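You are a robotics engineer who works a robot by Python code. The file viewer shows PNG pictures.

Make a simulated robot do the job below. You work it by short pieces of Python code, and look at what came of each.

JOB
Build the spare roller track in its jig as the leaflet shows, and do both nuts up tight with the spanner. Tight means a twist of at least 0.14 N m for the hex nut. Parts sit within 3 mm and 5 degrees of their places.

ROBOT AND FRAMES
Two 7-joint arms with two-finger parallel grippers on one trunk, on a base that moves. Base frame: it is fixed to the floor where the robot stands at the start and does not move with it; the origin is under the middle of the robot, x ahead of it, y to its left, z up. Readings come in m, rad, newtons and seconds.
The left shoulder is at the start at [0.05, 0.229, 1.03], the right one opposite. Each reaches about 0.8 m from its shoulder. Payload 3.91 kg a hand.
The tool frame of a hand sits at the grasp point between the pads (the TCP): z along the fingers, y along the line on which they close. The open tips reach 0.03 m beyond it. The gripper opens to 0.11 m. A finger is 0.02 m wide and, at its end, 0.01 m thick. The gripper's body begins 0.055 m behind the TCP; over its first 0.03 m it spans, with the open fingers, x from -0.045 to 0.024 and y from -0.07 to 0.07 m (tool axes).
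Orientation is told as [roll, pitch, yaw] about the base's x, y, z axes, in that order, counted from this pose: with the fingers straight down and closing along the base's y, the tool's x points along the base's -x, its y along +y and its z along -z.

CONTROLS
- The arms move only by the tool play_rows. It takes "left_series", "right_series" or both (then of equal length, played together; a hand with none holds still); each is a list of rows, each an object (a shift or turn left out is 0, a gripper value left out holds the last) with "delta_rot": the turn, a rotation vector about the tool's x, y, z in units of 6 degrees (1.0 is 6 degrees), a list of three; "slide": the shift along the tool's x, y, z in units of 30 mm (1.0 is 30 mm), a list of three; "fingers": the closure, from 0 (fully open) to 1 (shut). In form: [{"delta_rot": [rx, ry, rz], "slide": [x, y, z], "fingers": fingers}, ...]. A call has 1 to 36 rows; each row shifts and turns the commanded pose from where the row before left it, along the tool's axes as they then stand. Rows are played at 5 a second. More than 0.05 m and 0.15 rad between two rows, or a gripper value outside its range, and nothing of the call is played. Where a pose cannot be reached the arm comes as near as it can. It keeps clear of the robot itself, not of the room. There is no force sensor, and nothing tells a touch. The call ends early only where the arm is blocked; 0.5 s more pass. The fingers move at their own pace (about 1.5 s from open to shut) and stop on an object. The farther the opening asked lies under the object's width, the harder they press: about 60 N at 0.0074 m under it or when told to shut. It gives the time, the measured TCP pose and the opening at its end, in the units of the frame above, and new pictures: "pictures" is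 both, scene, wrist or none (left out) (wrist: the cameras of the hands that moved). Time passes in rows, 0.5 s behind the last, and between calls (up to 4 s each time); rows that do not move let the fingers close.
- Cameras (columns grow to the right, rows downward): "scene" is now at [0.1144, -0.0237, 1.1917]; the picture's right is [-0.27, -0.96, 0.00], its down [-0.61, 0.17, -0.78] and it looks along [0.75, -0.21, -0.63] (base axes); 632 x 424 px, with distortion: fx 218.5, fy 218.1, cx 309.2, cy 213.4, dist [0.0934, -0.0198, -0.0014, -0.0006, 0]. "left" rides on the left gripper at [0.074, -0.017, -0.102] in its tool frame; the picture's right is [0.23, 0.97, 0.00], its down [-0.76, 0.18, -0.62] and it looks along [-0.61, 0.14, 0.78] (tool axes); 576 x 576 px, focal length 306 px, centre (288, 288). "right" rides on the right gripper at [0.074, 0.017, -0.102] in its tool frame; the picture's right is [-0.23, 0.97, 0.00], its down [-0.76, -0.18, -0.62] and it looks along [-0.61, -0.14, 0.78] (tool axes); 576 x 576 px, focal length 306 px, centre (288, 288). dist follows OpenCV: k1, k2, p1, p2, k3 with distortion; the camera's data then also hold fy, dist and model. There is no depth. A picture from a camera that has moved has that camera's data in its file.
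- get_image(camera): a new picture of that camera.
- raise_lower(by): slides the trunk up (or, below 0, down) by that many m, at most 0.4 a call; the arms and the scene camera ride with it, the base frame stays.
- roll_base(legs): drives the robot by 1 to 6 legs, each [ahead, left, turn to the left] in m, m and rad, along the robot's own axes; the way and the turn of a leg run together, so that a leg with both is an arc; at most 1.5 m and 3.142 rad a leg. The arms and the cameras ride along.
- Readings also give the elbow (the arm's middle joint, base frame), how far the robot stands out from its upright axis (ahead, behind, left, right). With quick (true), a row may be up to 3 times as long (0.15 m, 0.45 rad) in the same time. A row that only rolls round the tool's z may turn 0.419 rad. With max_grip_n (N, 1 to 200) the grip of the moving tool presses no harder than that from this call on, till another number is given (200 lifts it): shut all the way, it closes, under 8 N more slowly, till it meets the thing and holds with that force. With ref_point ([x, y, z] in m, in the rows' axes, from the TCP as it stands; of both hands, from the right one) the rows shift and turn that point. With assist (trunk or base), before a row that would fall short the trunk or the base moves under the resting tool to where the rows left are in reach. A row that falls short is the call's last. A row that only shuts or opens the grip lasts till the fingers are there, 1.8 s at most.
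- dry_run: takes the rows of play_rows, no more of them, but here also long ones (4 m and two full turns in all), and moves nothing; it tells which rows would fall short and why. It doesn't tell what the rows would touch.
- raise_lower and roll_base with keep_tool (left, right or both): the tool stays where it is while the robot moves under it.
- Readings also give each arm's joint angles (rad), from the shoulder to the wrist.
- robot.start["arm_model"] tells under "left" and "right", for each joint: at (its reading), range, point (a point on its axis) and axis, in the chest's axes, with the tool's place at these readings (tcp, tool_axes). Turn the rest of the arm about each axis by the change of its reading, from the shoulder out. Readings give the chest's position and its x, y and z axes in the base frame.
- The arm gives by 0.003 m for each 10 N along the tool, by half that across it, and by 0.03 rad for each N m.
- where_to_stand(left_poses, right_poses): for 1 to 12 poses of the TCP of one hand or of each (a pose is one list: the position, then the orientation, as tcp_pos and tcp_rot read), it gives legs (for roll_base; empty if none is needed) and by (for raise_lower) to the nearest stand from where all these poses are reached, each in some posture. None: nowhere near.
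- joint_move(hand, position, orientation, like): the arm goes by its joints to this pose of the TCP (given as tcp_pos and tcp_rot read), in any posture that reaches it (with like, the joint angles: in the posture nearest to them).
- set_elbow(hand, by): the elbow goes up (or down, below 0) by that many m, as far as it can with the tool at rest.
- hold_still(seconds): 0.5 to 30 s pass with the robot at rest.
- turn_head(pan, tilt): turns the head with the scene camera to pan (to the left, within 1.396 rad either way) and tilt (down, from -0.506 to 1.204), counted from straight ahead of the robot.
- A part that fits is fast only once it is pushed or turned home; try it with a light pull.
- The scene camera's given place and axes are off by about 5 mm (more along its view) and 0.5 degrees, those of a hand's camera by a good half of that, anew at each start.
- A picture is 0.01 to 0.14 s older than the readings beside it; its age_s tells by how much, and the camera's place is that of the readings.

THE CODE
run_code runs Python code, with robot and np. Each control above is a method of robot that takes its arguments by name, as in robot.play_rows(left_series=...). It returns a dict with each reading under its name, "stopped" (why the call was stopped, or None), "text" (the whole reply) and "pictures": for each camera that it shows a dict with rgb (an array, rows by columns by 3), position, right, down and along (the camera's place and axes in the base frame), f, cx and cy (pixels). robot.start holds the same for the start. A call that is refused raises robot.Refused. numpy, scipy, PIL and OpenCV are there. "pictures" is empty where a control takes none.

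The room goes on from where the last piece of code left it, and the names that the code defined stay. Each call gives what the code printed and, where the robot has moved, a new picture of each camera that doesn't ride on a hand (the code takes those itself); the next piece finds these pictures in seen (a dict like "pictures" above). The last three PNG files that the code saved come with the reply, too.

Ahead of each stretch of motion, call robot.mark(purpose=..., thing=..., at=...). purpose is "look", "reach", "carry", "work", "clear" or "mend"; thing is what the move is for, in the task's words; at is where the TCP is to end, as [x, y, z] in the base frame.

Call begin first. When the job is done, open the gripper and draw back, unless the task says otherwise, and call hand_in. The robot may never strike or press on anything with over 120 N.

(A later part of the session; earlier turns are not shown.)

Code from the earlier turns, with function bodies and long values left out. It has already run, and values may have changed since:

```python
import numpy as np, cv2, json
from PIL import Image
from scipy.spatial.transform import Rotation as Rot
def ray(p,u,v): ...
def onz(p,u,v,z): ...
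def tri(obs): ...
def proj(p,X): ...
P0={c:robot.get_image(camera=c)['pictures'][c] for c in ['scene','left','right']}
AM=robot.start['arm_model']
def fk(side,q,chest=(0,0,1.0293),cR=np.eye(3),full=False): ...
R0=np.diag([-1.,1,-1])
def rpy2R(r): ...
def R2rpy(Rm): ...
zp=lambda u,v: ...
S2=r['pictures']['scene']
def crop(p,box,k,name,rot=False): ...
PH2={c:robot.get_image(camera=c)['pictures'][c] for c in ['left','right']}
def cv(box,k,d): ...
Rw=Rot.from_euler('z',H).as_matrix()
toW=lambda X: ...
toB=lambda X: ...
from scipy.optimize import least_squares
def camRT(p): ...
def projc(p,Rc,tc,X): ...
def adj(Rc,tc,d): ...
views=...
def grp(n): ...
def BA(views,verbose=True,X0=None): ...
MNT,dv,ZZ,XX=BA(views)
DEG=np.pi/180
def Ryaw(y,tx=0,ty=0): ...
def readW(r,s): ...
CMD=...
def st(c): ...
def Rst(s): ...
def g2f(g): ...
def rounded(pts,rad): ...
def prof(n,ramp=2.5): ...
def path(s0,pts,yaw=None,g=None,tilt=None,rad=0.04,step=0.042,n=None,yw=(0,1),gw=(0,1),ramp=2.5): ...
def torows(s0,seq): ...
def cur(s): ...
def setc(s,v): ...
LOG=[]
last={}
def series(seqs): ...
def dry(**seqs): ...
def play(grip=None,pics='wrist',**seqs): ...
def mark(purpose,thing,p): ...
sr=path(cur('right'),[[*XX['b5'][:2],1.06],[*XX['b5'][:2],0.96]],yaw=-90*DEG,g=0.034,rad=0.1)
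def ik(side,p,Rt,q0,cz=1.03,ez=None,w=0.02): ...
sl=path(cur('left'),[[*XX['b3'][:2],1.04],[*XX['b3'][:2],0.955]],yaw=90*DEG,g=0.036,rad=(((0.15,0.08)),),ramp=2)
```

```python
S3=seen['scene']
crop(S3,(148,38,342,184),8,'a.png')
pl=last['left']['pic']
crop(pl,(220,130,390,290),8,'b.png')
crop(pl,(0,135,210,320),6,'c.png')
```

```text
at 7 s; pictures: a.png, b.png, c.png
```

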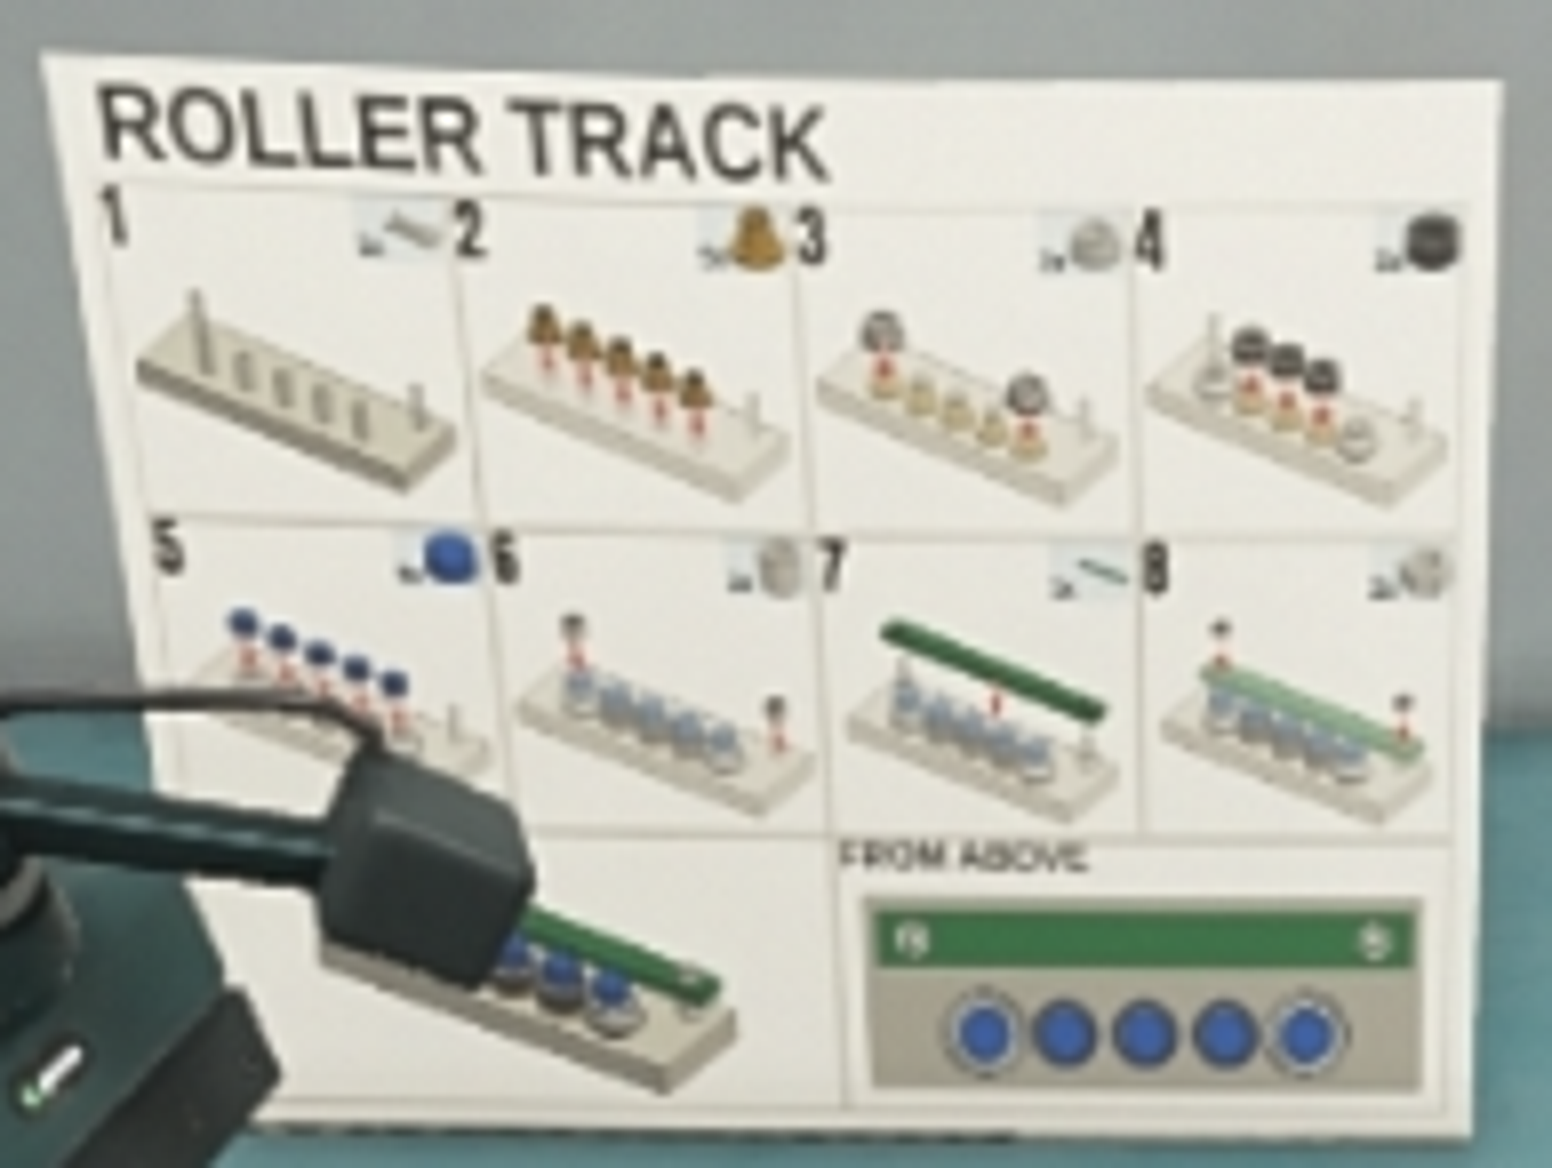

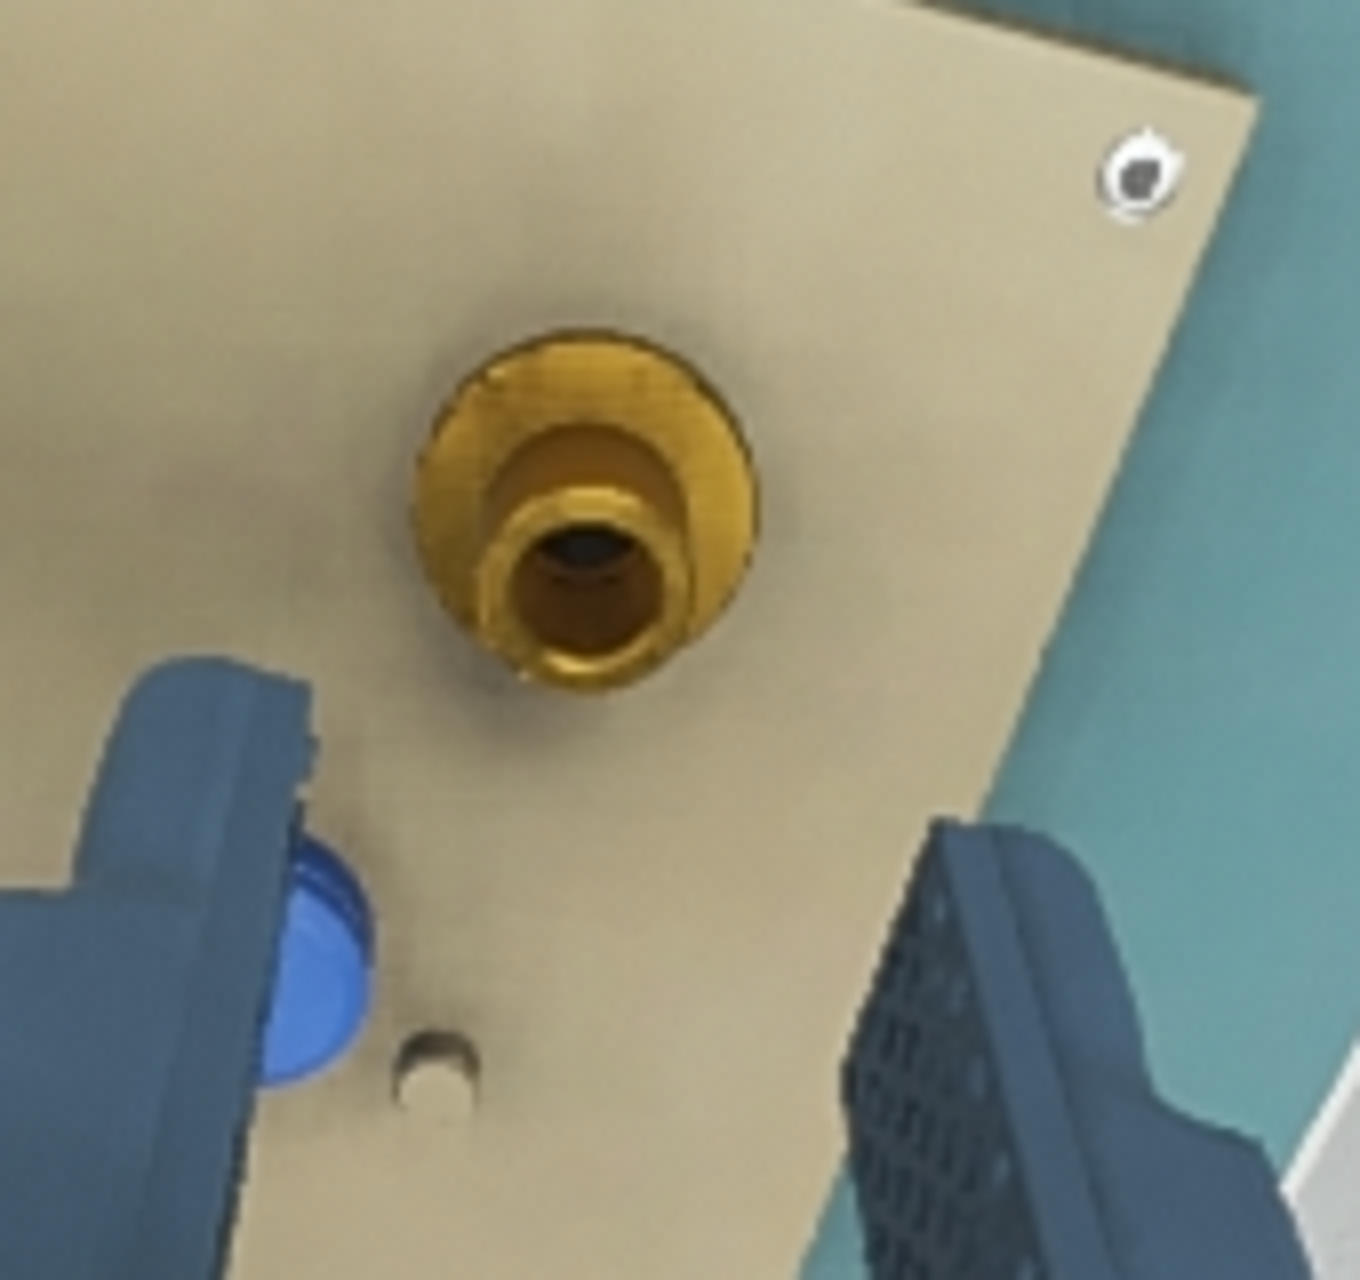

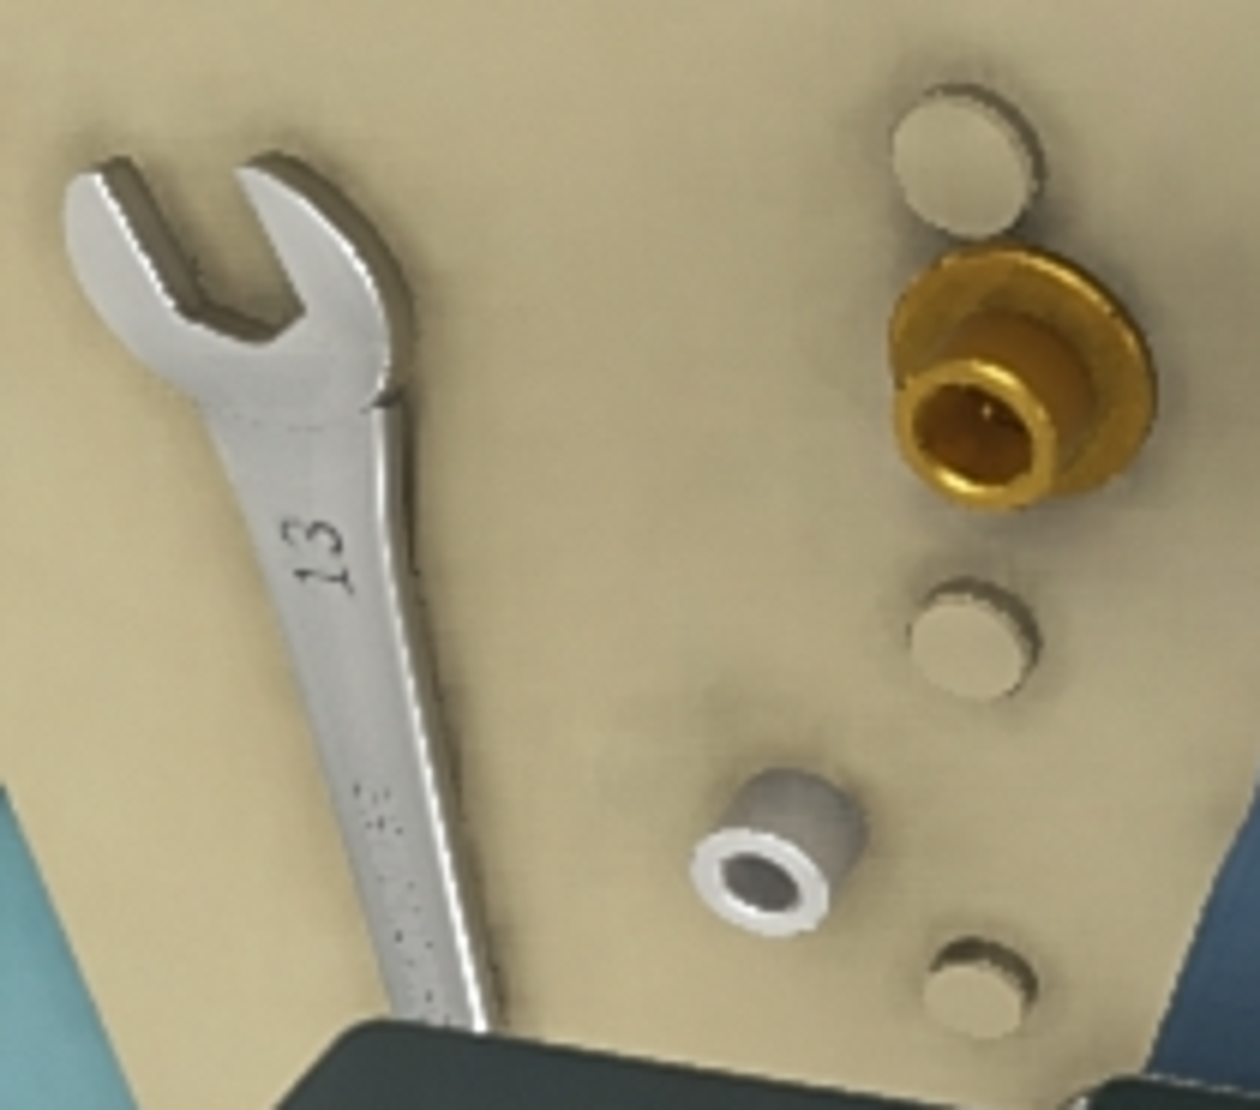

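```python
e=last['left']; Rc,tc=camRT(e['pic']); print(e['R'].T@Rc, e['R'].T@(tc-e['p']))
a=Image.fromarray(PH2['left']['rgb']); b=Image.fromarray(PH2['right']['rgb'])
ims=[a.crop((140,180,200,260)),a.crop((375,235,435,315)),b.crop((150,235,210,315)),b.crop((390,180,450,260))]
Image.fromarray(np.hstack([np.array(i.resize((420,560),Image.BICUBIC)) for i in ims])).save('a.png')
a=Image.fromarray(P0['left']['rgb']); b=Image.fromarray(P0['right']['rgb'])
ims=[a.crop((140,180,200,260)),a.crop((375,235,435,315)),b.crop((150,235,210,315)),b.crop((390,180,450,260))]
Image.fromarray(np.hstack([np.array(i.resize((420,560),Image.BICUBIC)) for i in ims])).save('b.png')
o3=cv((220,130),8,dict(Lnr=(1140,177),b3=(586,590)))
o3.update(cv((0,135),6,dict(b2=(973,435),s1=(761,883))))
views.append(dict(cam='left',p=e['pic'],obs=o3,s=0.3))
MNT,dv,ZZ,XX=BA(views)
print(XX['b3'],XX['b2'],XX['p1'])
```

```text
[[ 0.2248 -0.7625 -0.6067]
 [ 0.9744  0.1744  0.1418]
 [-0.0023 -0.6231  0.7822]] [ 0.075  -0.0169 -0.1012]
cost 27.305723458980395 246
[[-0.0006 -0.0008  0.0035  0.002  -0.002   0.007 ]
 [-0.0022  0.0009 -0.0001 -0.0015 -0.0049 -0.0035]
 [-0.      0.0005  0.0008 -0.0004 -0.0033 -0.0004]]
[[-0.     -0.      0.0001  0.0001 -0.0001  0.0001]
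 [-0.0002 -0.0002 -0.0001 -0.     -0.0002 -0.0002]
 [-0.      0.0001  0.0001 -0.     -0.0002 -0.    ]
 [ 0.      0.0003  0.0001 -0.0001 -0.      0.    ]]
{'J': np.float64(0.8708), 'P': np.float64(0.8789), 'b': np.float64(0.8892), 'c': np.float64(0.8787), 'f': np.float64(0.8842), 'k': np.float64(0.8826), 'n': np.float64(0.8793), 'p': np.float64(0.9037), 'r': np.float64(0.8882), 'ring': np.float64(0.878), 's': np.float64(0.8838), 'scr': np.float64(0.8712), 't': np.float64(0.9111)}
sd z [0.0024 0.0024 0.0023 0.0023 0.0027 0.0024 0.0024 0.0023 0.0023 0.0034 0.0023 0.0023 0.0023]
[0.3607 0.2092 0.8892] [0.4348 0.2285 0.8892] [0.4123 0.0664 0.9037]
at 7 s; pictures: a.png, b.png
```

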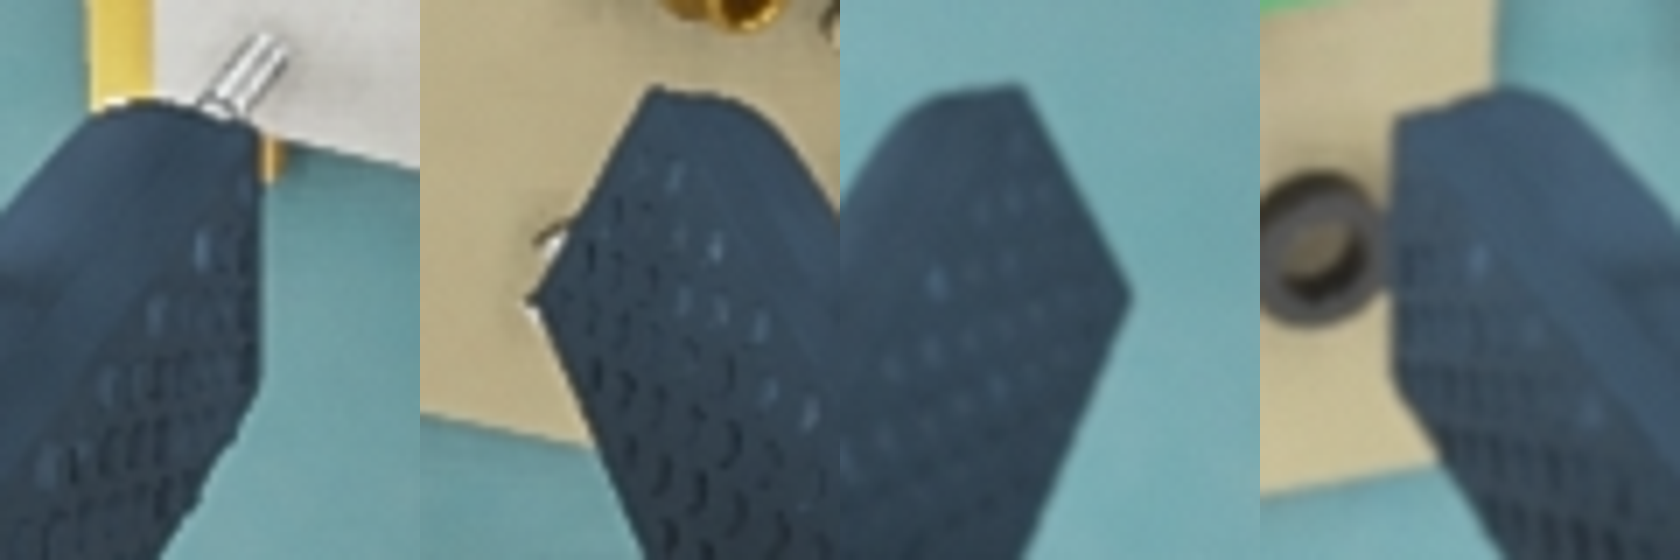

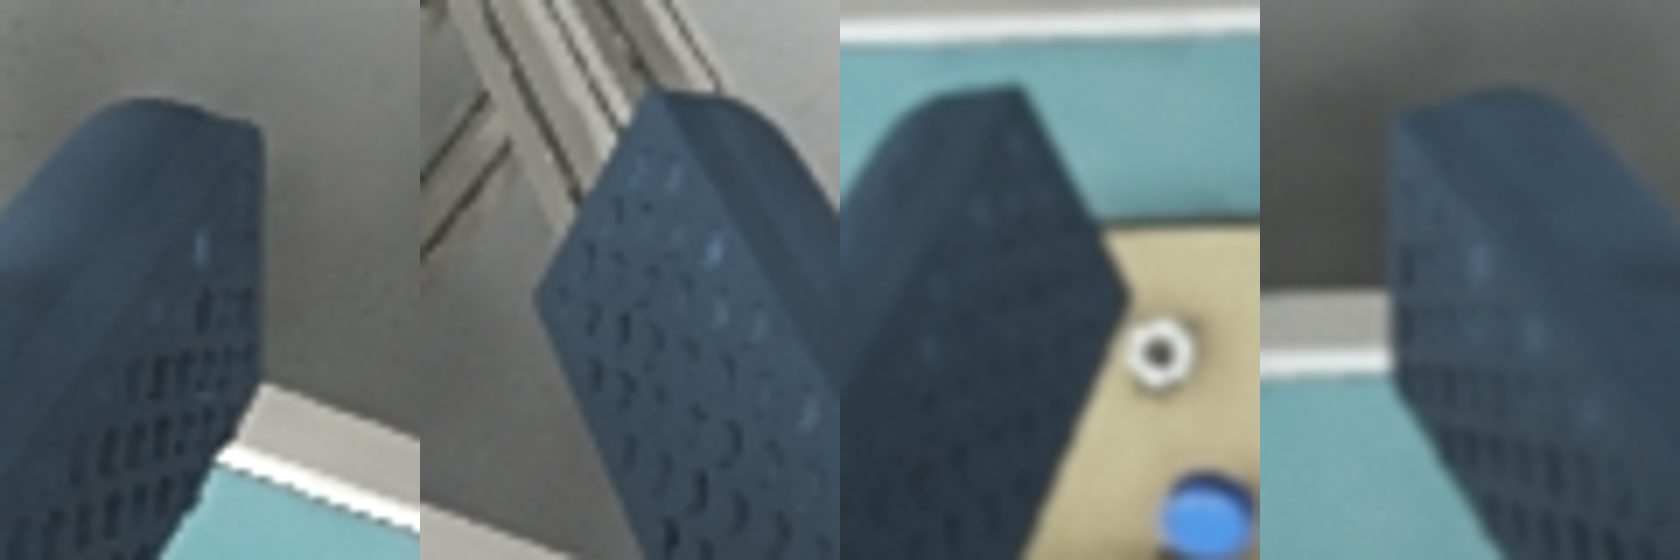

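```python
print(S2['position'],S3['position'],S2['along'],S3['along'])
def nomR(sg):
    al=np.array([-0.6072,0.1410*sg,0.7820]); al/=np.linalg.norm(al); rt=np.array([al[1],-al[0],0]); rt/=np.linalg.norm(rt)
    return np.stack([rt,np.cross(al,rt),al],1)
NOM={'left':(nomR(1),np.array([0.074,-0.0172,-0.102])),'right':(nomR(-1),np.array([0.074,0.0172,-0.102]))}
print(NOM)
TIP={'left':[((1,-1),0.1101,(177.4,198.1)),((-1,-1),0.1101,(177.3,235.0)),((1,1),0.1101,(408.6,247.3)),((-1,1),0.1101,(391.3,277.1)),
             ((1,-1),0.0359,(259.0,215.6)),((1,1),0.0359,(336.9,232.5)),((-1,1),0.0359,(325.25,264.4))],
     'right':[((1,-1),0.1102,(175.9,246.9)),((-1,-1),0.1102,(192.0,277.6)),((1,1),0.1102,(408.7,196.9)),((-1,1),0.1102,(408.9,234.0))]}
PIN=dict(f=305.5,cx=288.,cy=288.)
def BA(views,verbose=True):
    names=sorted({n for v in views for n in v['obs']}); gs=sorted({grp(n) for n in names})
    xy=[]
    for n in names:
        v=[v for v in views if n in v['obs']][0]; xy+=list(toW(onz(v['p'],*v['obs'][n],0.88))[:2])
    x0=np.concatenate([np.zeros(18),np.zeros(6*len(views)),np.full(len(gs),0.88),xy,[0.01,0]]); cams=['scene','left','right']; RT=[v.get('RT') or camRT(v['p']) for v in views]
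    def unpack(x):
        m=x[:18].reshape(3,6); dv=x[18:18+6*len(views)].reshape(-1,6); k=18+6*len(views); z=dict(zip(gs,x[k:k+len(gs)])); xy=x[k+len(gs):-2].reshape(-1,2)
        return m,dv,z,{n:np.array([*xy[i],z[grp(n)]]) for i,n in enumerate(names)}
    def res(x):
        m,dv,z,X=unpack(x); w,dl=x[-2:]
        out=[(m/np.array([[.004]*3+[.006]*3,[.002]*3+[.004]*3,[.002]*3+[.004]*3])).ravel(),(dv/np.array([.0005]*3+[.001]*3)).ravel(),[dl/0.0004]]
        for v,(Rc,tc),d in zip(views,RT,dv):
            Rc,tc=adj(*adj(Rc,tc,m[cams.index(v['cam'])]),d); ns=list(v['obs'])
            out.append(((projc(v['p'],Rc,tc,[X[n] for n in ns])-np.array([v['obs'][n] for n in ns]))/v['s']).ravel())
        for s in TIP:
            Rc,tc=adj(*NOM[s],m[cams.index(s)])
            out.append(((projc(PIN,Rc,tc,[[a*w,b*(o/2+dl),0.03] for (a,b),o,_ in TIP[s]])-np.array([t[2] for t in TIP[s]]))/0.4).ravel())
        return np.concatenate(out)
    s=least_squares(res,x0,x_scale=0.001,loss='soft_l1'); m,dv,z,X=unpack(s.x)
    if verbose:
        sd=np.sqrt(np.diag(np.linalg.inv(s.jac.T@s.jac)))
        print('cost',s.cost,len(s.fun),'w,dl',s.x[-2:]);print(m*1e3);print('sd',sd[:18].reshape(3,6)*1e3);print({k:round(float(v),4) for k,v in z.items()})
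        print('sd z',sd[18+6*len(views):][:len(gs)]); print('tip res',np.round(s.fun[-2*sum(len(t) for t in TIP.values()):]*.4,1))
    return dict(zip(cams,m)),dv,z,X
MNT,dv,ZZ,XX=BA(views)
print(XX['b3'],XX['b2'],XX['p1'])
```

```text
[ 0.3821 -0.1583  1.1883] [ 0.3821 -0.1583  1.1894] [ 0.7393 -0.1331 -0.66  ] [ 0.7393 -0.1331 -0.6601]
{'left': (array([[ 0.2262, -0.7617, -0.6072],
       [ 0.9741,  0.1769,  0.141 ],
       [ 0.    , -0.6233,  0.782 ]]), array([ 0.074 , -0.0172, -0.102 ])), 'right': (array([[-0.2262, -0.7617, -0.6072],
       [ 0.9741, -0.1769, -0.141 ],
       [ 0.    , -0.6233,  0.782 ]]), array([ 0.074 ,  0.0172, -0.102 ]))}
cost 32.758687993771545 269 w,dl [0.0095 0.001 ]
[[-0.9372 -0.171   4.0998  1.7399 -0.1406  8.1451]
 [-1.8315 -0.2158  0.3496 -2.1104 -7.0223 -2.4443]
 [-0.5892  0.4974  1.4137  1.9678 -4.2152  1.3579]]
sd [[0.9616 1.4037 0.837  2.8952 1.9229 1.5084]
 [0.3514 0.3878 0.6345 2.5774 2.0829 1.3748]
 [0.576  0.461  0.5636 3.0135 3.2359 1.5598]]
{'J': 0.8701, 'P': 0.8781, 'b': 0.8884, 'c': 0.878, 'f': 0.8834, 'k': 0.8819, 'n': 0.8785, 'p': 0.903, 'r': 0.8875, 'ring': 0.8772, 's': 0.8831, 'scr': 0.8705, 't': 0.9103}
sd z [0.0014 0.0015 0.0013 0.0014 0.002  0.0014 0.0015 0.0015 0.0014 0.0028 0.0013 0.0012 0.0015]
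tip res [-0.   0.  -0.   0.  -0.5  0.1  0.3  0.3  0.2 -0.   0.1 -0.3 -0.1 -0.2 -0.   0.1  0.  -0.4  0.3 -0.  -0.3  0.3]
[0.3609 0.2086 0.8884] [0.4349 0.2278 0.8884] [0.4121 0.0659 0.903 ]
at 7 s; pictures: none, as the robot has not moved
```

```python
from scipy.ndimage import map_coordinates, gaussian_filter
from PIL import ImageDraw
def mount(s): return adj(*NOM[s],MNT[s])
def toolpose(e):
    s=e['side']; Rc,tc=camRT(e['pic']); Rn,tn=NOM[s]; R2=Rc@Rn.T; p2=tc-R2@tn
    Rm=Rot.from_matrix(np.stack([R2,e['R']])).mean().as_matrix(); p=(p2+e['p'])/2
    return Rm,p
def cam(e):
    Rm,p=e.get('pose') or toolpose(e); Rn,tn=mount(e['side']); return Rm@Rn,p+Rm@tn
def back(e,u,v,z,C=None):
    Rc,tc=C or cam(e); d=Rc@np.array([(u-288)/305.5,(v-288)/305.5,1]); return tc+d*(z-tc[2])/d[2]
def pj(C,X): return projc(PIN,C[0],C[1],X)
def arcpts(C,c,arcs,dn=10):
    a0=np.arctan2(C[1][1]-c[1],C[1][0]-c[0]); P=[];Q=[];I=[]
    for i,(r_,z_,lo,hi,*_) in enumerate(arcs):
        a=a0+np.arange(lo,hi+.01,dn)*DEG; d=np.stack([np.cos(a),np.sin(a),0*a],1)
        P.append(c+d*r_*1e-3+[0,0,z_*1e-3]); Q.append(c+d*(r_+.1)*1e-3+[0,0,z_*1e-3]); I+=[i]*len(a)
    return np.vstack(P),np.vstack(Q),np.array(I)
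def edges(img,uv,nr,rng,pol=None,ch=None):
    t=np.arange(-rng-.5,rng+.51,.25); pts=uv[:,None,:]+t[None,:,None]*nr[:,None,:]-.5
    pr=np.stack([map_coordinates(img[...,k],[pts[...,1],pts[...,0]],order=1,mode='nearest') for k in range(img.shape[2])],-1)
    g=pr[:,4:]-pr[:,:-4]; tt=t[2:-2]; m=np.linalg.norm(g,axis=2)
    if pol is not None:
        pol=np.asarray(pol,float); has=np.abs(pol).sum(1)>0
        m=np.where(has[:,None],np.maximum(0,(g*pol[:,None,:]).sum(2)),m)
    m=m*np.exp(-.5*(tt/(rng*1.3))**2)[None]
    k=m.argmax(1); pk=m.max(1); w=np.clip(m-.6*pk[:,None],0,None)*(np.abs(tt[None]-tt[k][:,None])<=1.01)
    return (w*tt).sum(1)/(w.sum(1)+1e-9),pk
def fitrev(rgb,C,c,arcs,free=(0,1),rngs=(4,2.5,1.5,1.5),search=0,fr=()):
    img=gaussian_filter(rgb.astype(float),(.5,.5,0)); c=np.array(c,float); arcs=[list(a) for a in arcs]
    def geo(c,arcs):
        P,Q,I=arcpts(C,c,arcs); uv=pj(C,P); nr=pj(C,Q)-uv; return uv,nr/np.linalg.norm(nr,axis=1)[:,None],I
    pols=lambda I:np.array([arcs[i][4] if len(arcs[i])>4 else (0,0,0) for i in I])
    if search:
        best=(-1,c); ss=np.arange(-search,search+.01,.5)*1e-3
        for dx in ss:
            for dy in ss:
                cc=c+[dx,dy,0]; uv,nr,I=geo(cc,arcs); sc=np.minimum(edges(img,uv,nr,.5,pols(I))[1],40).mean()
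                if sc>best[0]: best=(sc,cc)
        c=best[1]; rngs=rngs[1:]
    for rng in rngs:
        uv,nr,I=geo(c,arcs); d,pk=edges(img,uv,nr,rng,pols(I)); tg=uv+d[:,None]*nr; w=np.clip(pk/25,0,1)
        def ap(x):
            cc=c.copy(); cc[list(free)]+=x[:len(free)]*1e-3; aa=[list(a) for a in arcs]
            for (i,j),v in zip(fr,x[len(free):]):
                for ii in np.atleast_1d(i): aa[ii][j]+=v
            return cc,aa
        s=least_squares(lambda x:w*((geo(*ap(x))[0]-tg)*nr).sum(1),np.zeros(len(free)+len(fr)),loss='cauchy',f_scale=.4)
        c,arcs=ap(s.x)
    return dict(c=c,arcs=arcs,uv=geo(c,arcs)[0],tg=tg,rms=float(np.median(np.abs(s.fun))),w=float(w.mean()),I=I,res=s.fun)
def show(rgb,fits,name='a.png',box=None,k=None,extra=(),pad=22):
    uv=np.vstack([f['uv'] for f in fits]+[np.atleast_2d(x) for x in extra])
    if box is None: box=(int(uv[:,0].min()-pad),int(uv[:,1].min()-pad),int(uv[:,0].max()+pad),int(uv[:,1].max()+pad))
    k=k or min(10,1000//max(box[2]-box[0],box[3]-box[1]))
    im=Image.fromarray(rgb).crop(box).resize(((box[2]-box[0])*k,(box[3]-box[1])*k),Image.BICUBIC); d=ImageDraw.Draw(im)
    for f in fits:
        for u,v in (f['uv']-box[:2])*k: d.ellipse([u-1.5,v-1.5,u+1.5,v+1.5],fill=(255,0,0))
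    for x in extra:
        for u,v in (np.atleast_2d(x)-box[:2])*k: d.ellipse([u-1.5,v-1.5,u+1.5,v+1.5],fill=(0,255,255))
    if name: im.save(name)
    print('box',box,'k',k); return im
ZB=0.8695
BL=(0,0,1); WH=(.58,.58,.58); DK=(-.58,-.58,-.58)
BUSH=[(13,0.5,-80,80,BL),(13,2,90,120,BL),(13,2,-120,-90,BL),(7.5,18.5,140,220,BL),(5.3,19,-180,170,(.7,.7,0)),(7.5,2.5,-70,70,(.7,.7,0))]
e=last['left']; C=cam(e); fs=[]
for n in ('b3','b2'):
    f=fitrev(e['pic']['rgb'],C,[*XX[n][:2],ZB],BUSH,search=2,fr=[((0,1,2),0),((3,5),0),(4,0),((3,4),1),(5,1)]); fs.append(f)
    print(n,f['c'],f['rms'],[np.round(a[:2],2) for a in f['arcs']])
show(e['pic']['rgb'],fs); print(toolpose(e)[1])
```

```text
b3 [0.3608 0.2101 0.8695] 0.15290221613950936 [array([13.64,  0.5 ]), array([13.64,  2.  ]), array([13.64,  2.  ]), array([ 8.26, 16.05]), array([ 5.38, 16.55]), array([8.26, 4.91])]
b2 [0.4357 0.2293 0.8695] 0.15619690680131598 [array([13.64,  0.5 ]), array([13.64,  2.  ]), array([13.64,  2.  ]), array([ 8.19, 16.94]), array([ 5.46, 17.44]), array([8.19, 4.16])]
box (125, 149, 337, 242) k 4
[0.36   0.2125 0.955 ]
at 7 s; pictures: a.png
```

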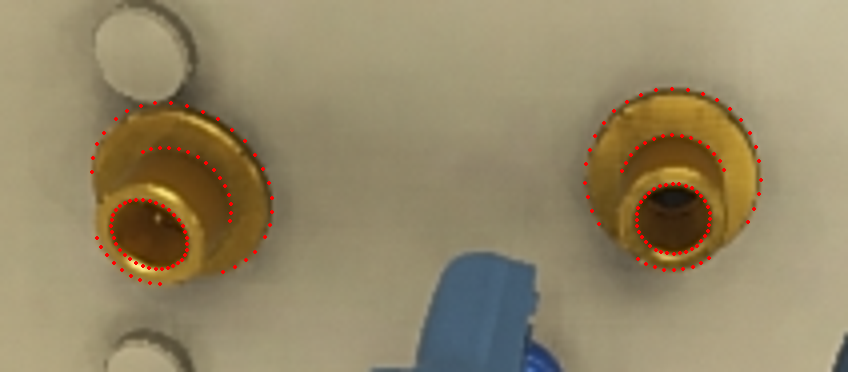

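```python
def shut(s): 
    v=s.copy(); v[6]=0; return [v]
def withg(s,g):
    v=s.copy(); v[6]=g; return [v]
Rm,p=toolpose(e); c0=cur('left'); tgt=c0[:3].copy(); tgt[:2]+=np.array([0.3608,0.2096])-p[:2]; tgt[2]=0.9075
sl=path(c0,[tgt],g=0.027,step=0.02,ramp=2); sl+=shut(sl[-1])
mark('reach','brass bush',tgt)
r=play(left=sl,grip=25)
crop(last['left']['pic'],(200,150,400,330),6,'a.png')
```

```text
#1 left t=9.2 n=5 cmd [0.3603 0.2102 0.9075] 90.0 err mm [1. 0. 0.] mrad [ 1.  -1.  -3.8] open 0.0152 q [ 2.16  0.96 -2.01  2.18 -1.26  1.44 -0.44] chest z 1.03 elbow [0.21 0.47 1.13]
at 9 s; pictures: scene, a.png
```

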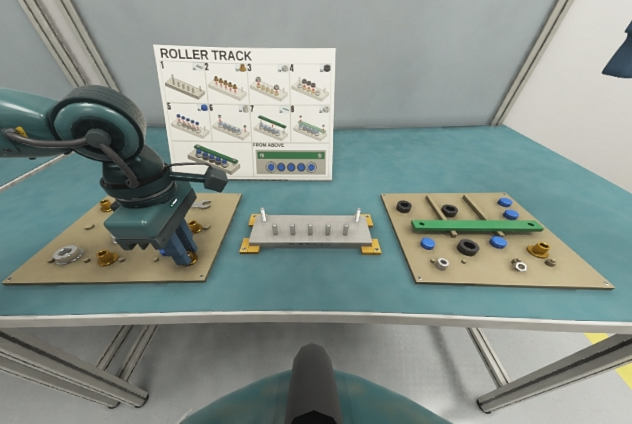

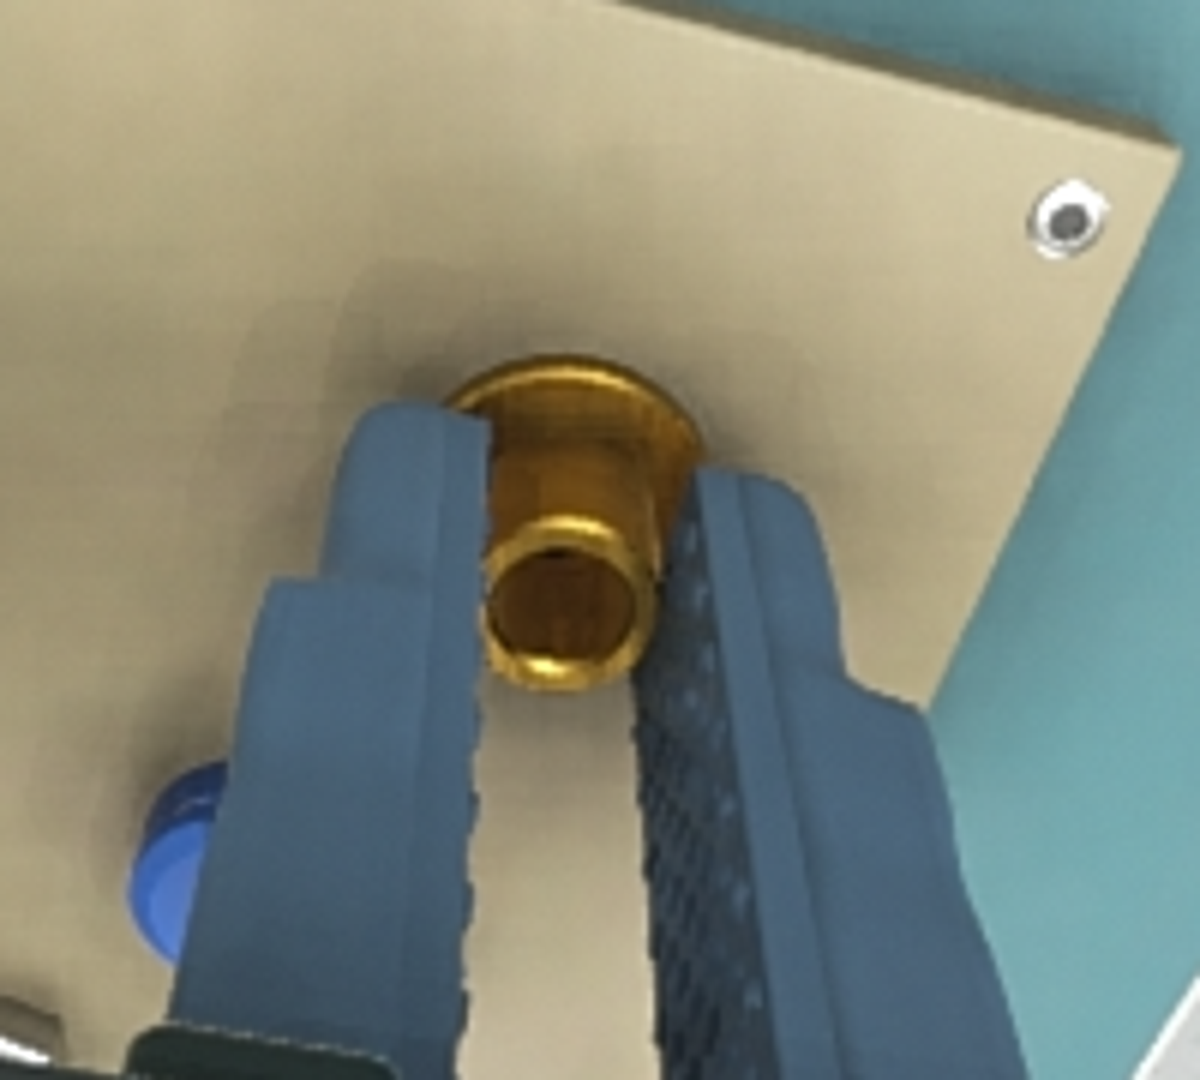

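```python
e0,e1=LOG[0],LOG[1]
print(toolpose(e0)[1]-e0['cmd'][:3],toolpose(e1)[1]-e1['cmd'][:3])
crop(e1['pic'],(0,140,200,340),5,'b.png')
BUSH=[(13.6,0.5,-80,80,BL),(13.6,2,90,120,BL),(13.6,2,-120,-90,BL),(8.1,16.5,140,220,BL),(5.4,17,-180,170,(.7,.7,0))]
def cmdpose(e): return toolpose(e)[0],e['cmd'][:3]
def camc(e):
    Rm,p=cmdpose(e); Rn,tn=mount(e['side']); return Rm@Rn,p+Rm@tn
for zb in (0.868,0.870,0.872):
    print(zb,'screw',back(e0,220+1140/8,130+177/8,zb+.001,camc(e0)),back(e1,200+1068/6,150+220/6,zb+.001,camc(e1)),'corner',back(e0,220+1260/8,130+100/8,zb,camc(e0)),back(e1,200+1184/6,150+152/6,zb,camc(e1)))
    fs=[fitrev(e['pic']['rgb'],camc(e),[0.4357,0.2293,zb],BUSH,search=2,fr=[((0,1,2),0),((3,4),1)]) for e in (e0,e1)]
    print('   b2',[(f['c'],round(f['arcs'][0][0],2),round(f['arcs'][4][1],2)) for f in fs])
HB=[(13.6,0.5,-40,50,BL),(8.1,16.5,150,210,BL),(5.4,17,-140,140,(.7,.7,0))]
f=fitrev(e1['pic']['rgb'],camc(e1),[0.3608,0.21,0.870],HB,search=2,fr=[((1,2),1),(2,0)]); print(f['c'],f['arcs'],f['rms'])
show(e1['pic']['rgb'],[f,fs[1]])
```

```text
[ 0.0005 -0.0006 -0.    ] [ 0.0001 -0.0007  0.0004]
0.868 screw [0.3268 0.1783 0.869 ] [0.3279 0.1782 0.869 ] corner [0.3201 0.1718 0.868 ] [0.3211 0.1716 0.868 ]
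   b2 [(array([0.4357, 0.2307, 0.868 ]), np.float64(13.74), np.float64(17.63)), (array([0.436 , 0.2307, 0.868 ]), np.float64(13.59), np.float64(17.56))]
0.87 screw [0.3273 0.1779 0.871 ] [0.3286 0.1776 0.871 ] corner [0.3207 0.1714 0.87  ] [0.3219 0.1711 0.87  ]
   b2 [(array([0.4351, 0.2297, 0.87  ]), np.float64(13.6), np.float64(17.43)), (array([0.4352, 0.2294, 0.87  ]), np.float64(13.41), np.float64(17.34))]
0.872 screw [0.3279 0.1775 0.873 ] [0.3294 0.177  0.873 ] corner [0.3213 0.1711 0.872 ] [0.3227 0.1706 0.872 ]
   b2 [(array([0.4344, 0.2287, 0.872 ]), np.float64(13.46), np.float64(17.22)), (array([0.4344, 0.2281, 0.872 ]), np.float64(13.24), np.float64(17.02))]
[0.3606 0.2103 0.87  ] [[13.6, 0.5, -40, 50, (0, 0, 1)], [8.1, np.float64(16.973910673452043), 150, 210, (0, 0, 1)], [np.float64(5.739097951909964), np.float64(17.473910673452043), -140, 140, (0.7, 0.7, 0)]] 0.11343268116505026
box (92, 187, 333, 290) k 4
at 9 s; pictures: b.png, a.png
```

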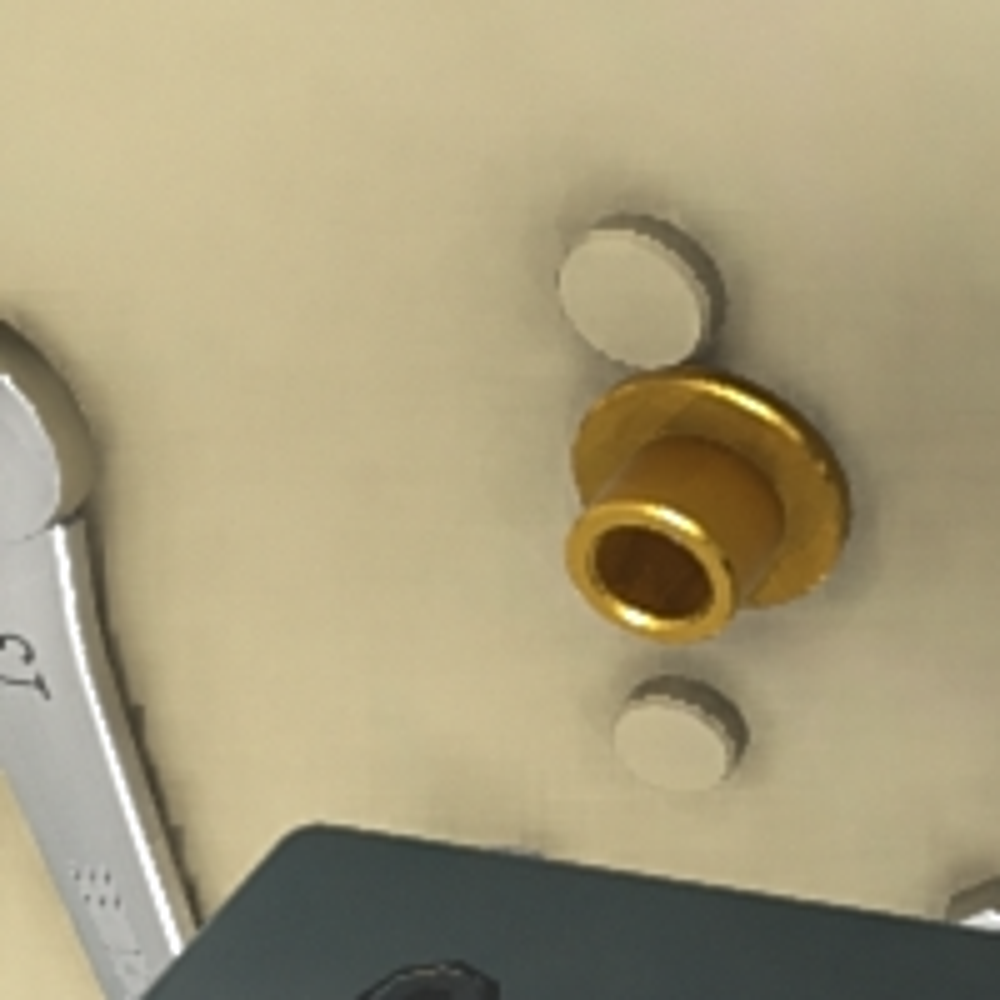

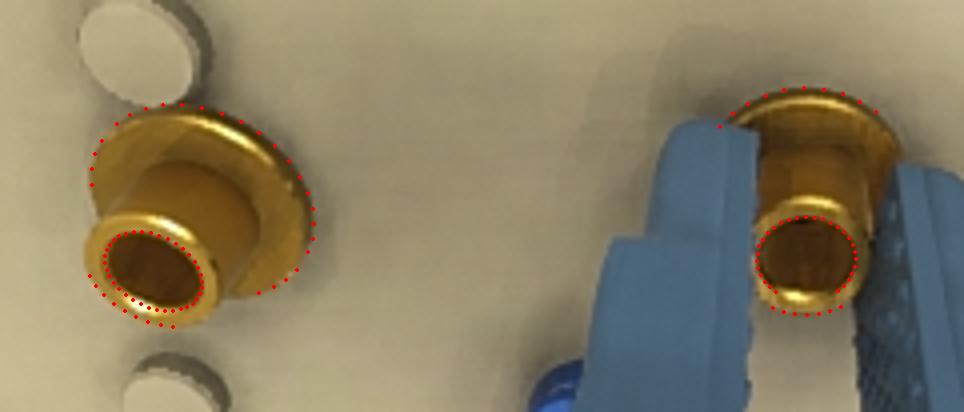

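```python
c0=cur('left'); tgt=np.array([XX['p1'][0],XX['p1'][1]+0.022,0.955])
sl=path(c0,[[c0[0],c0[1],0.96],tgt],rad=((0.04,0.06),),ramp=2)
mark('carry','brass bush',[*XX['p1'][:2],0.916])
r=play(left=sl)
crop(last['left']['pic'],(130,0,450,320),4,'a.png')
```

```text
#2 left t=11.4 n=6 cmd [0.4121 0.0879 0.955 ] 90.0 err mm [-1.3  0.2 -0.6] mrad [ 1.  -1.  -3.8] open 0.0151 q [ 2.14  0.5  -1.89  1.83 -1.1   1.43 -0.36] chest z 1.0299 elbow [0.29 0.36 1.18]
at 11 s; pictures: scene, a.png
```

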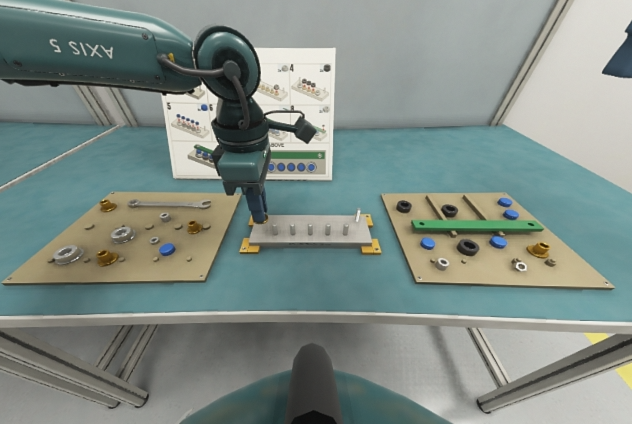

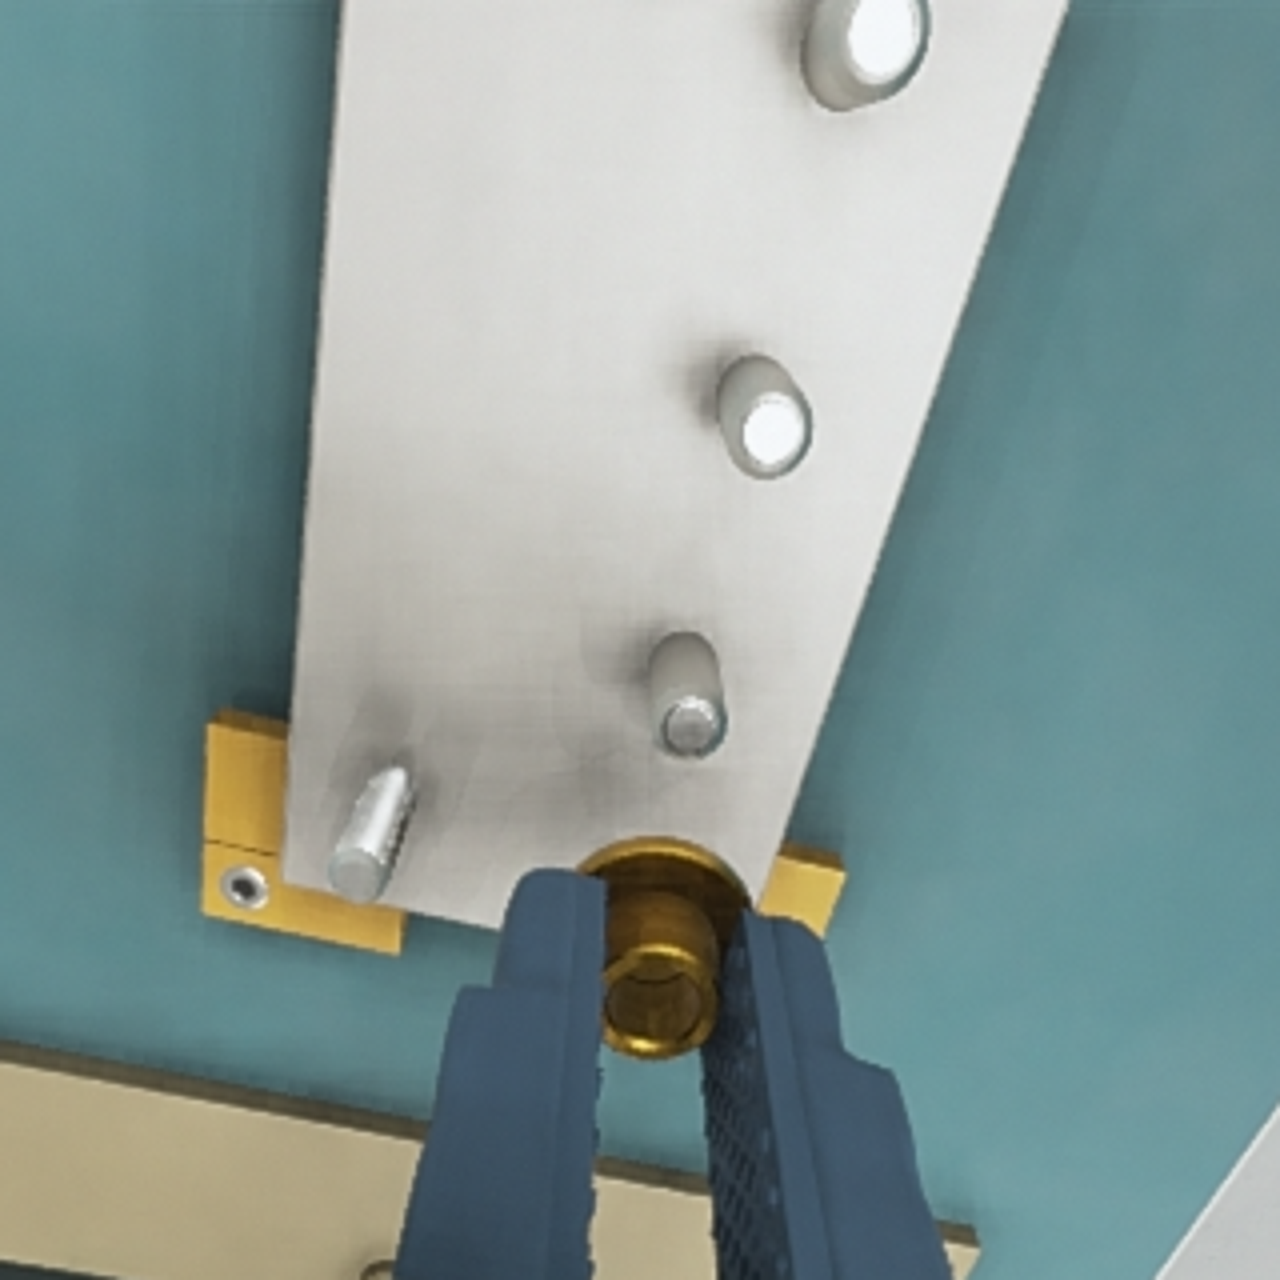

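```python
e2=LOG[2]
def RTof(e):
    Rm,p=toolpose(e); p=(2*p+e['cmd'][:3])/3; Rn,tn=NOM[e['side']]; return Rm@Rn,p+Rm@tn
views[3]['RT']=RTof(LOG[0])
o=cv((200,150),6,dict(Lnr=(1068,220))); o.update(cv((0,140),5,dict(b2=(651,572))))
views.append(dict(cam='left',p=e1['pic'],obs=o,s=0.3,RT=RTof(e1)))
o=cv((130,0),4,dict(p1=(689,723),p2=(773,430),p3=(883,32),t1=(356,873),Jfl=(245,886),Pfl=(283,882)))
views.append(dict(cam='left',p=e2['pic'],obs=o,s=0.3,RT=RTof(e2)))
MNT,dv,ZZ,XX=BA(views); print(dv*1e3)
print([XX[n] for n in ('p1','p2','p3','p4','p5','t1','t2')])
crop(e2['pic'],(170,140,350,280),8,'b.png')
PINM=[(4.6,0,-80,80,WH),(4.6,23,110,250,WH),(3.2,25,-180,170,(0,0,0))]
C=camc(e2); fs=[]
for n in ('p1','p2','p3'):
    f=fitrev(e2['pic']['rgb'],C,[*XX[n][:2],ZZ['P']],PINM,search=2,fr=[((0,1),0),(2,0),((1,2),1)]); fs.append(f)
    print(n,f['c'],f['rms'],[np.round(a[:2],2) for a in f['arcs']])
show(e2['pic']['rgb'],fs)
```

```text
cost 37.312957319105614 297 w,dl [0.0095 0.001 ]
[[-1.1418  0.6168  3.6794  1.5283 -0.584   8.391 ]
 [-2.0282 -0.1067  0.3335 -1.4234 -5.8672 -1.8463]
 [-0.3082  0.5894  1.4578  2.6633 -5.8565  0.7629]]
sd [[0.9461 1.3595 0.8042 2.8843 1.8756 1.502 ]
 [0.3362 0.3525 0.6181 2.3408 1.9766 1.3313]
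 [0.5212 0.4571 0.5564 3.0052 2.9105 1.494 ]]
{'J': 0.8684, 'P': 0.8767, 'b': 0.8869, 'c': 0.8764, 'f': 0.882, 'k': 0.8804, 'n': 0.877, 'p': 0.9016, 'r': 0.886, 'ring': 0.8757, 's': 0.8817, 'scr': 0.869, 't': 0.9081}
sd z [0.0012 0.0012 0.0011 0.0012 0.0019 0.0013 0.0014 0.0011 0.0012 0.0027 0.0011 0.001  0.0012]
tip res [-0.   0.  -0.1  0.  -0.5  0.1  0.3  0.2  0.2 -0.   0.1 -0.3 -0.  -0.2 -0.   0.1  0.  -0.5  0.3 -0.  -0.3  0.3]
[[-0.0171  0.0097  0.0425  0.0411 -0.0162  0.1368]
 [-0.1664 -0.1254  0.0899 -0.0389 -0.2525 -0.0702]
 [-0.126  -0.1323  0.0249  0.1735 -0.2092 -0.3265]
 [-0.1054 -0.1667  0.4759  0.1019 -0.0055  0.0088]
 [ 0.2954  0.2491 -0.1817 -0.1109  0.1085  0.1663]
 [-0.3622  0.3381 -0.2923 -0.1485 -0.1616 -0.2272]]
[array([0.4123, 0.0665, 0.9016]), array([0.4114, 0.0331, 0.9016]), array([ 0.4108, -0.0003,  0.9016]), array([ 0.4105, -0.0338,  0.9016]), array([ 0.4094, -0.0669,  0.9016]), array([0.451 , 0.0934, 0.9081]), array([ 0.4476, -0.0957,  0.9081])]
p1 [0.4125 0.0663 0.8767] 0.1862750001202309 [array([4.57, 0.  ]), array([ 4.57, 24.21]), array([ 3.93, 26.21])]
p2 [0.4119 0.0327 0.8767] 0.3380074260390401 [array([4.96, 0.  ]), array([ 4.96, 22.64]), array([ 3.33, 24.64])]
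p3 [ 0.4119 -0.0002  0.8767] 0.18840825744510475 [array([4.47, 0.  ]), array([ 4.47, 28.68]), array([ 3.29, 30.68])]
box (271, -30, 384, 211) k 4
at 11 s; pictures: b.png, a.png
```

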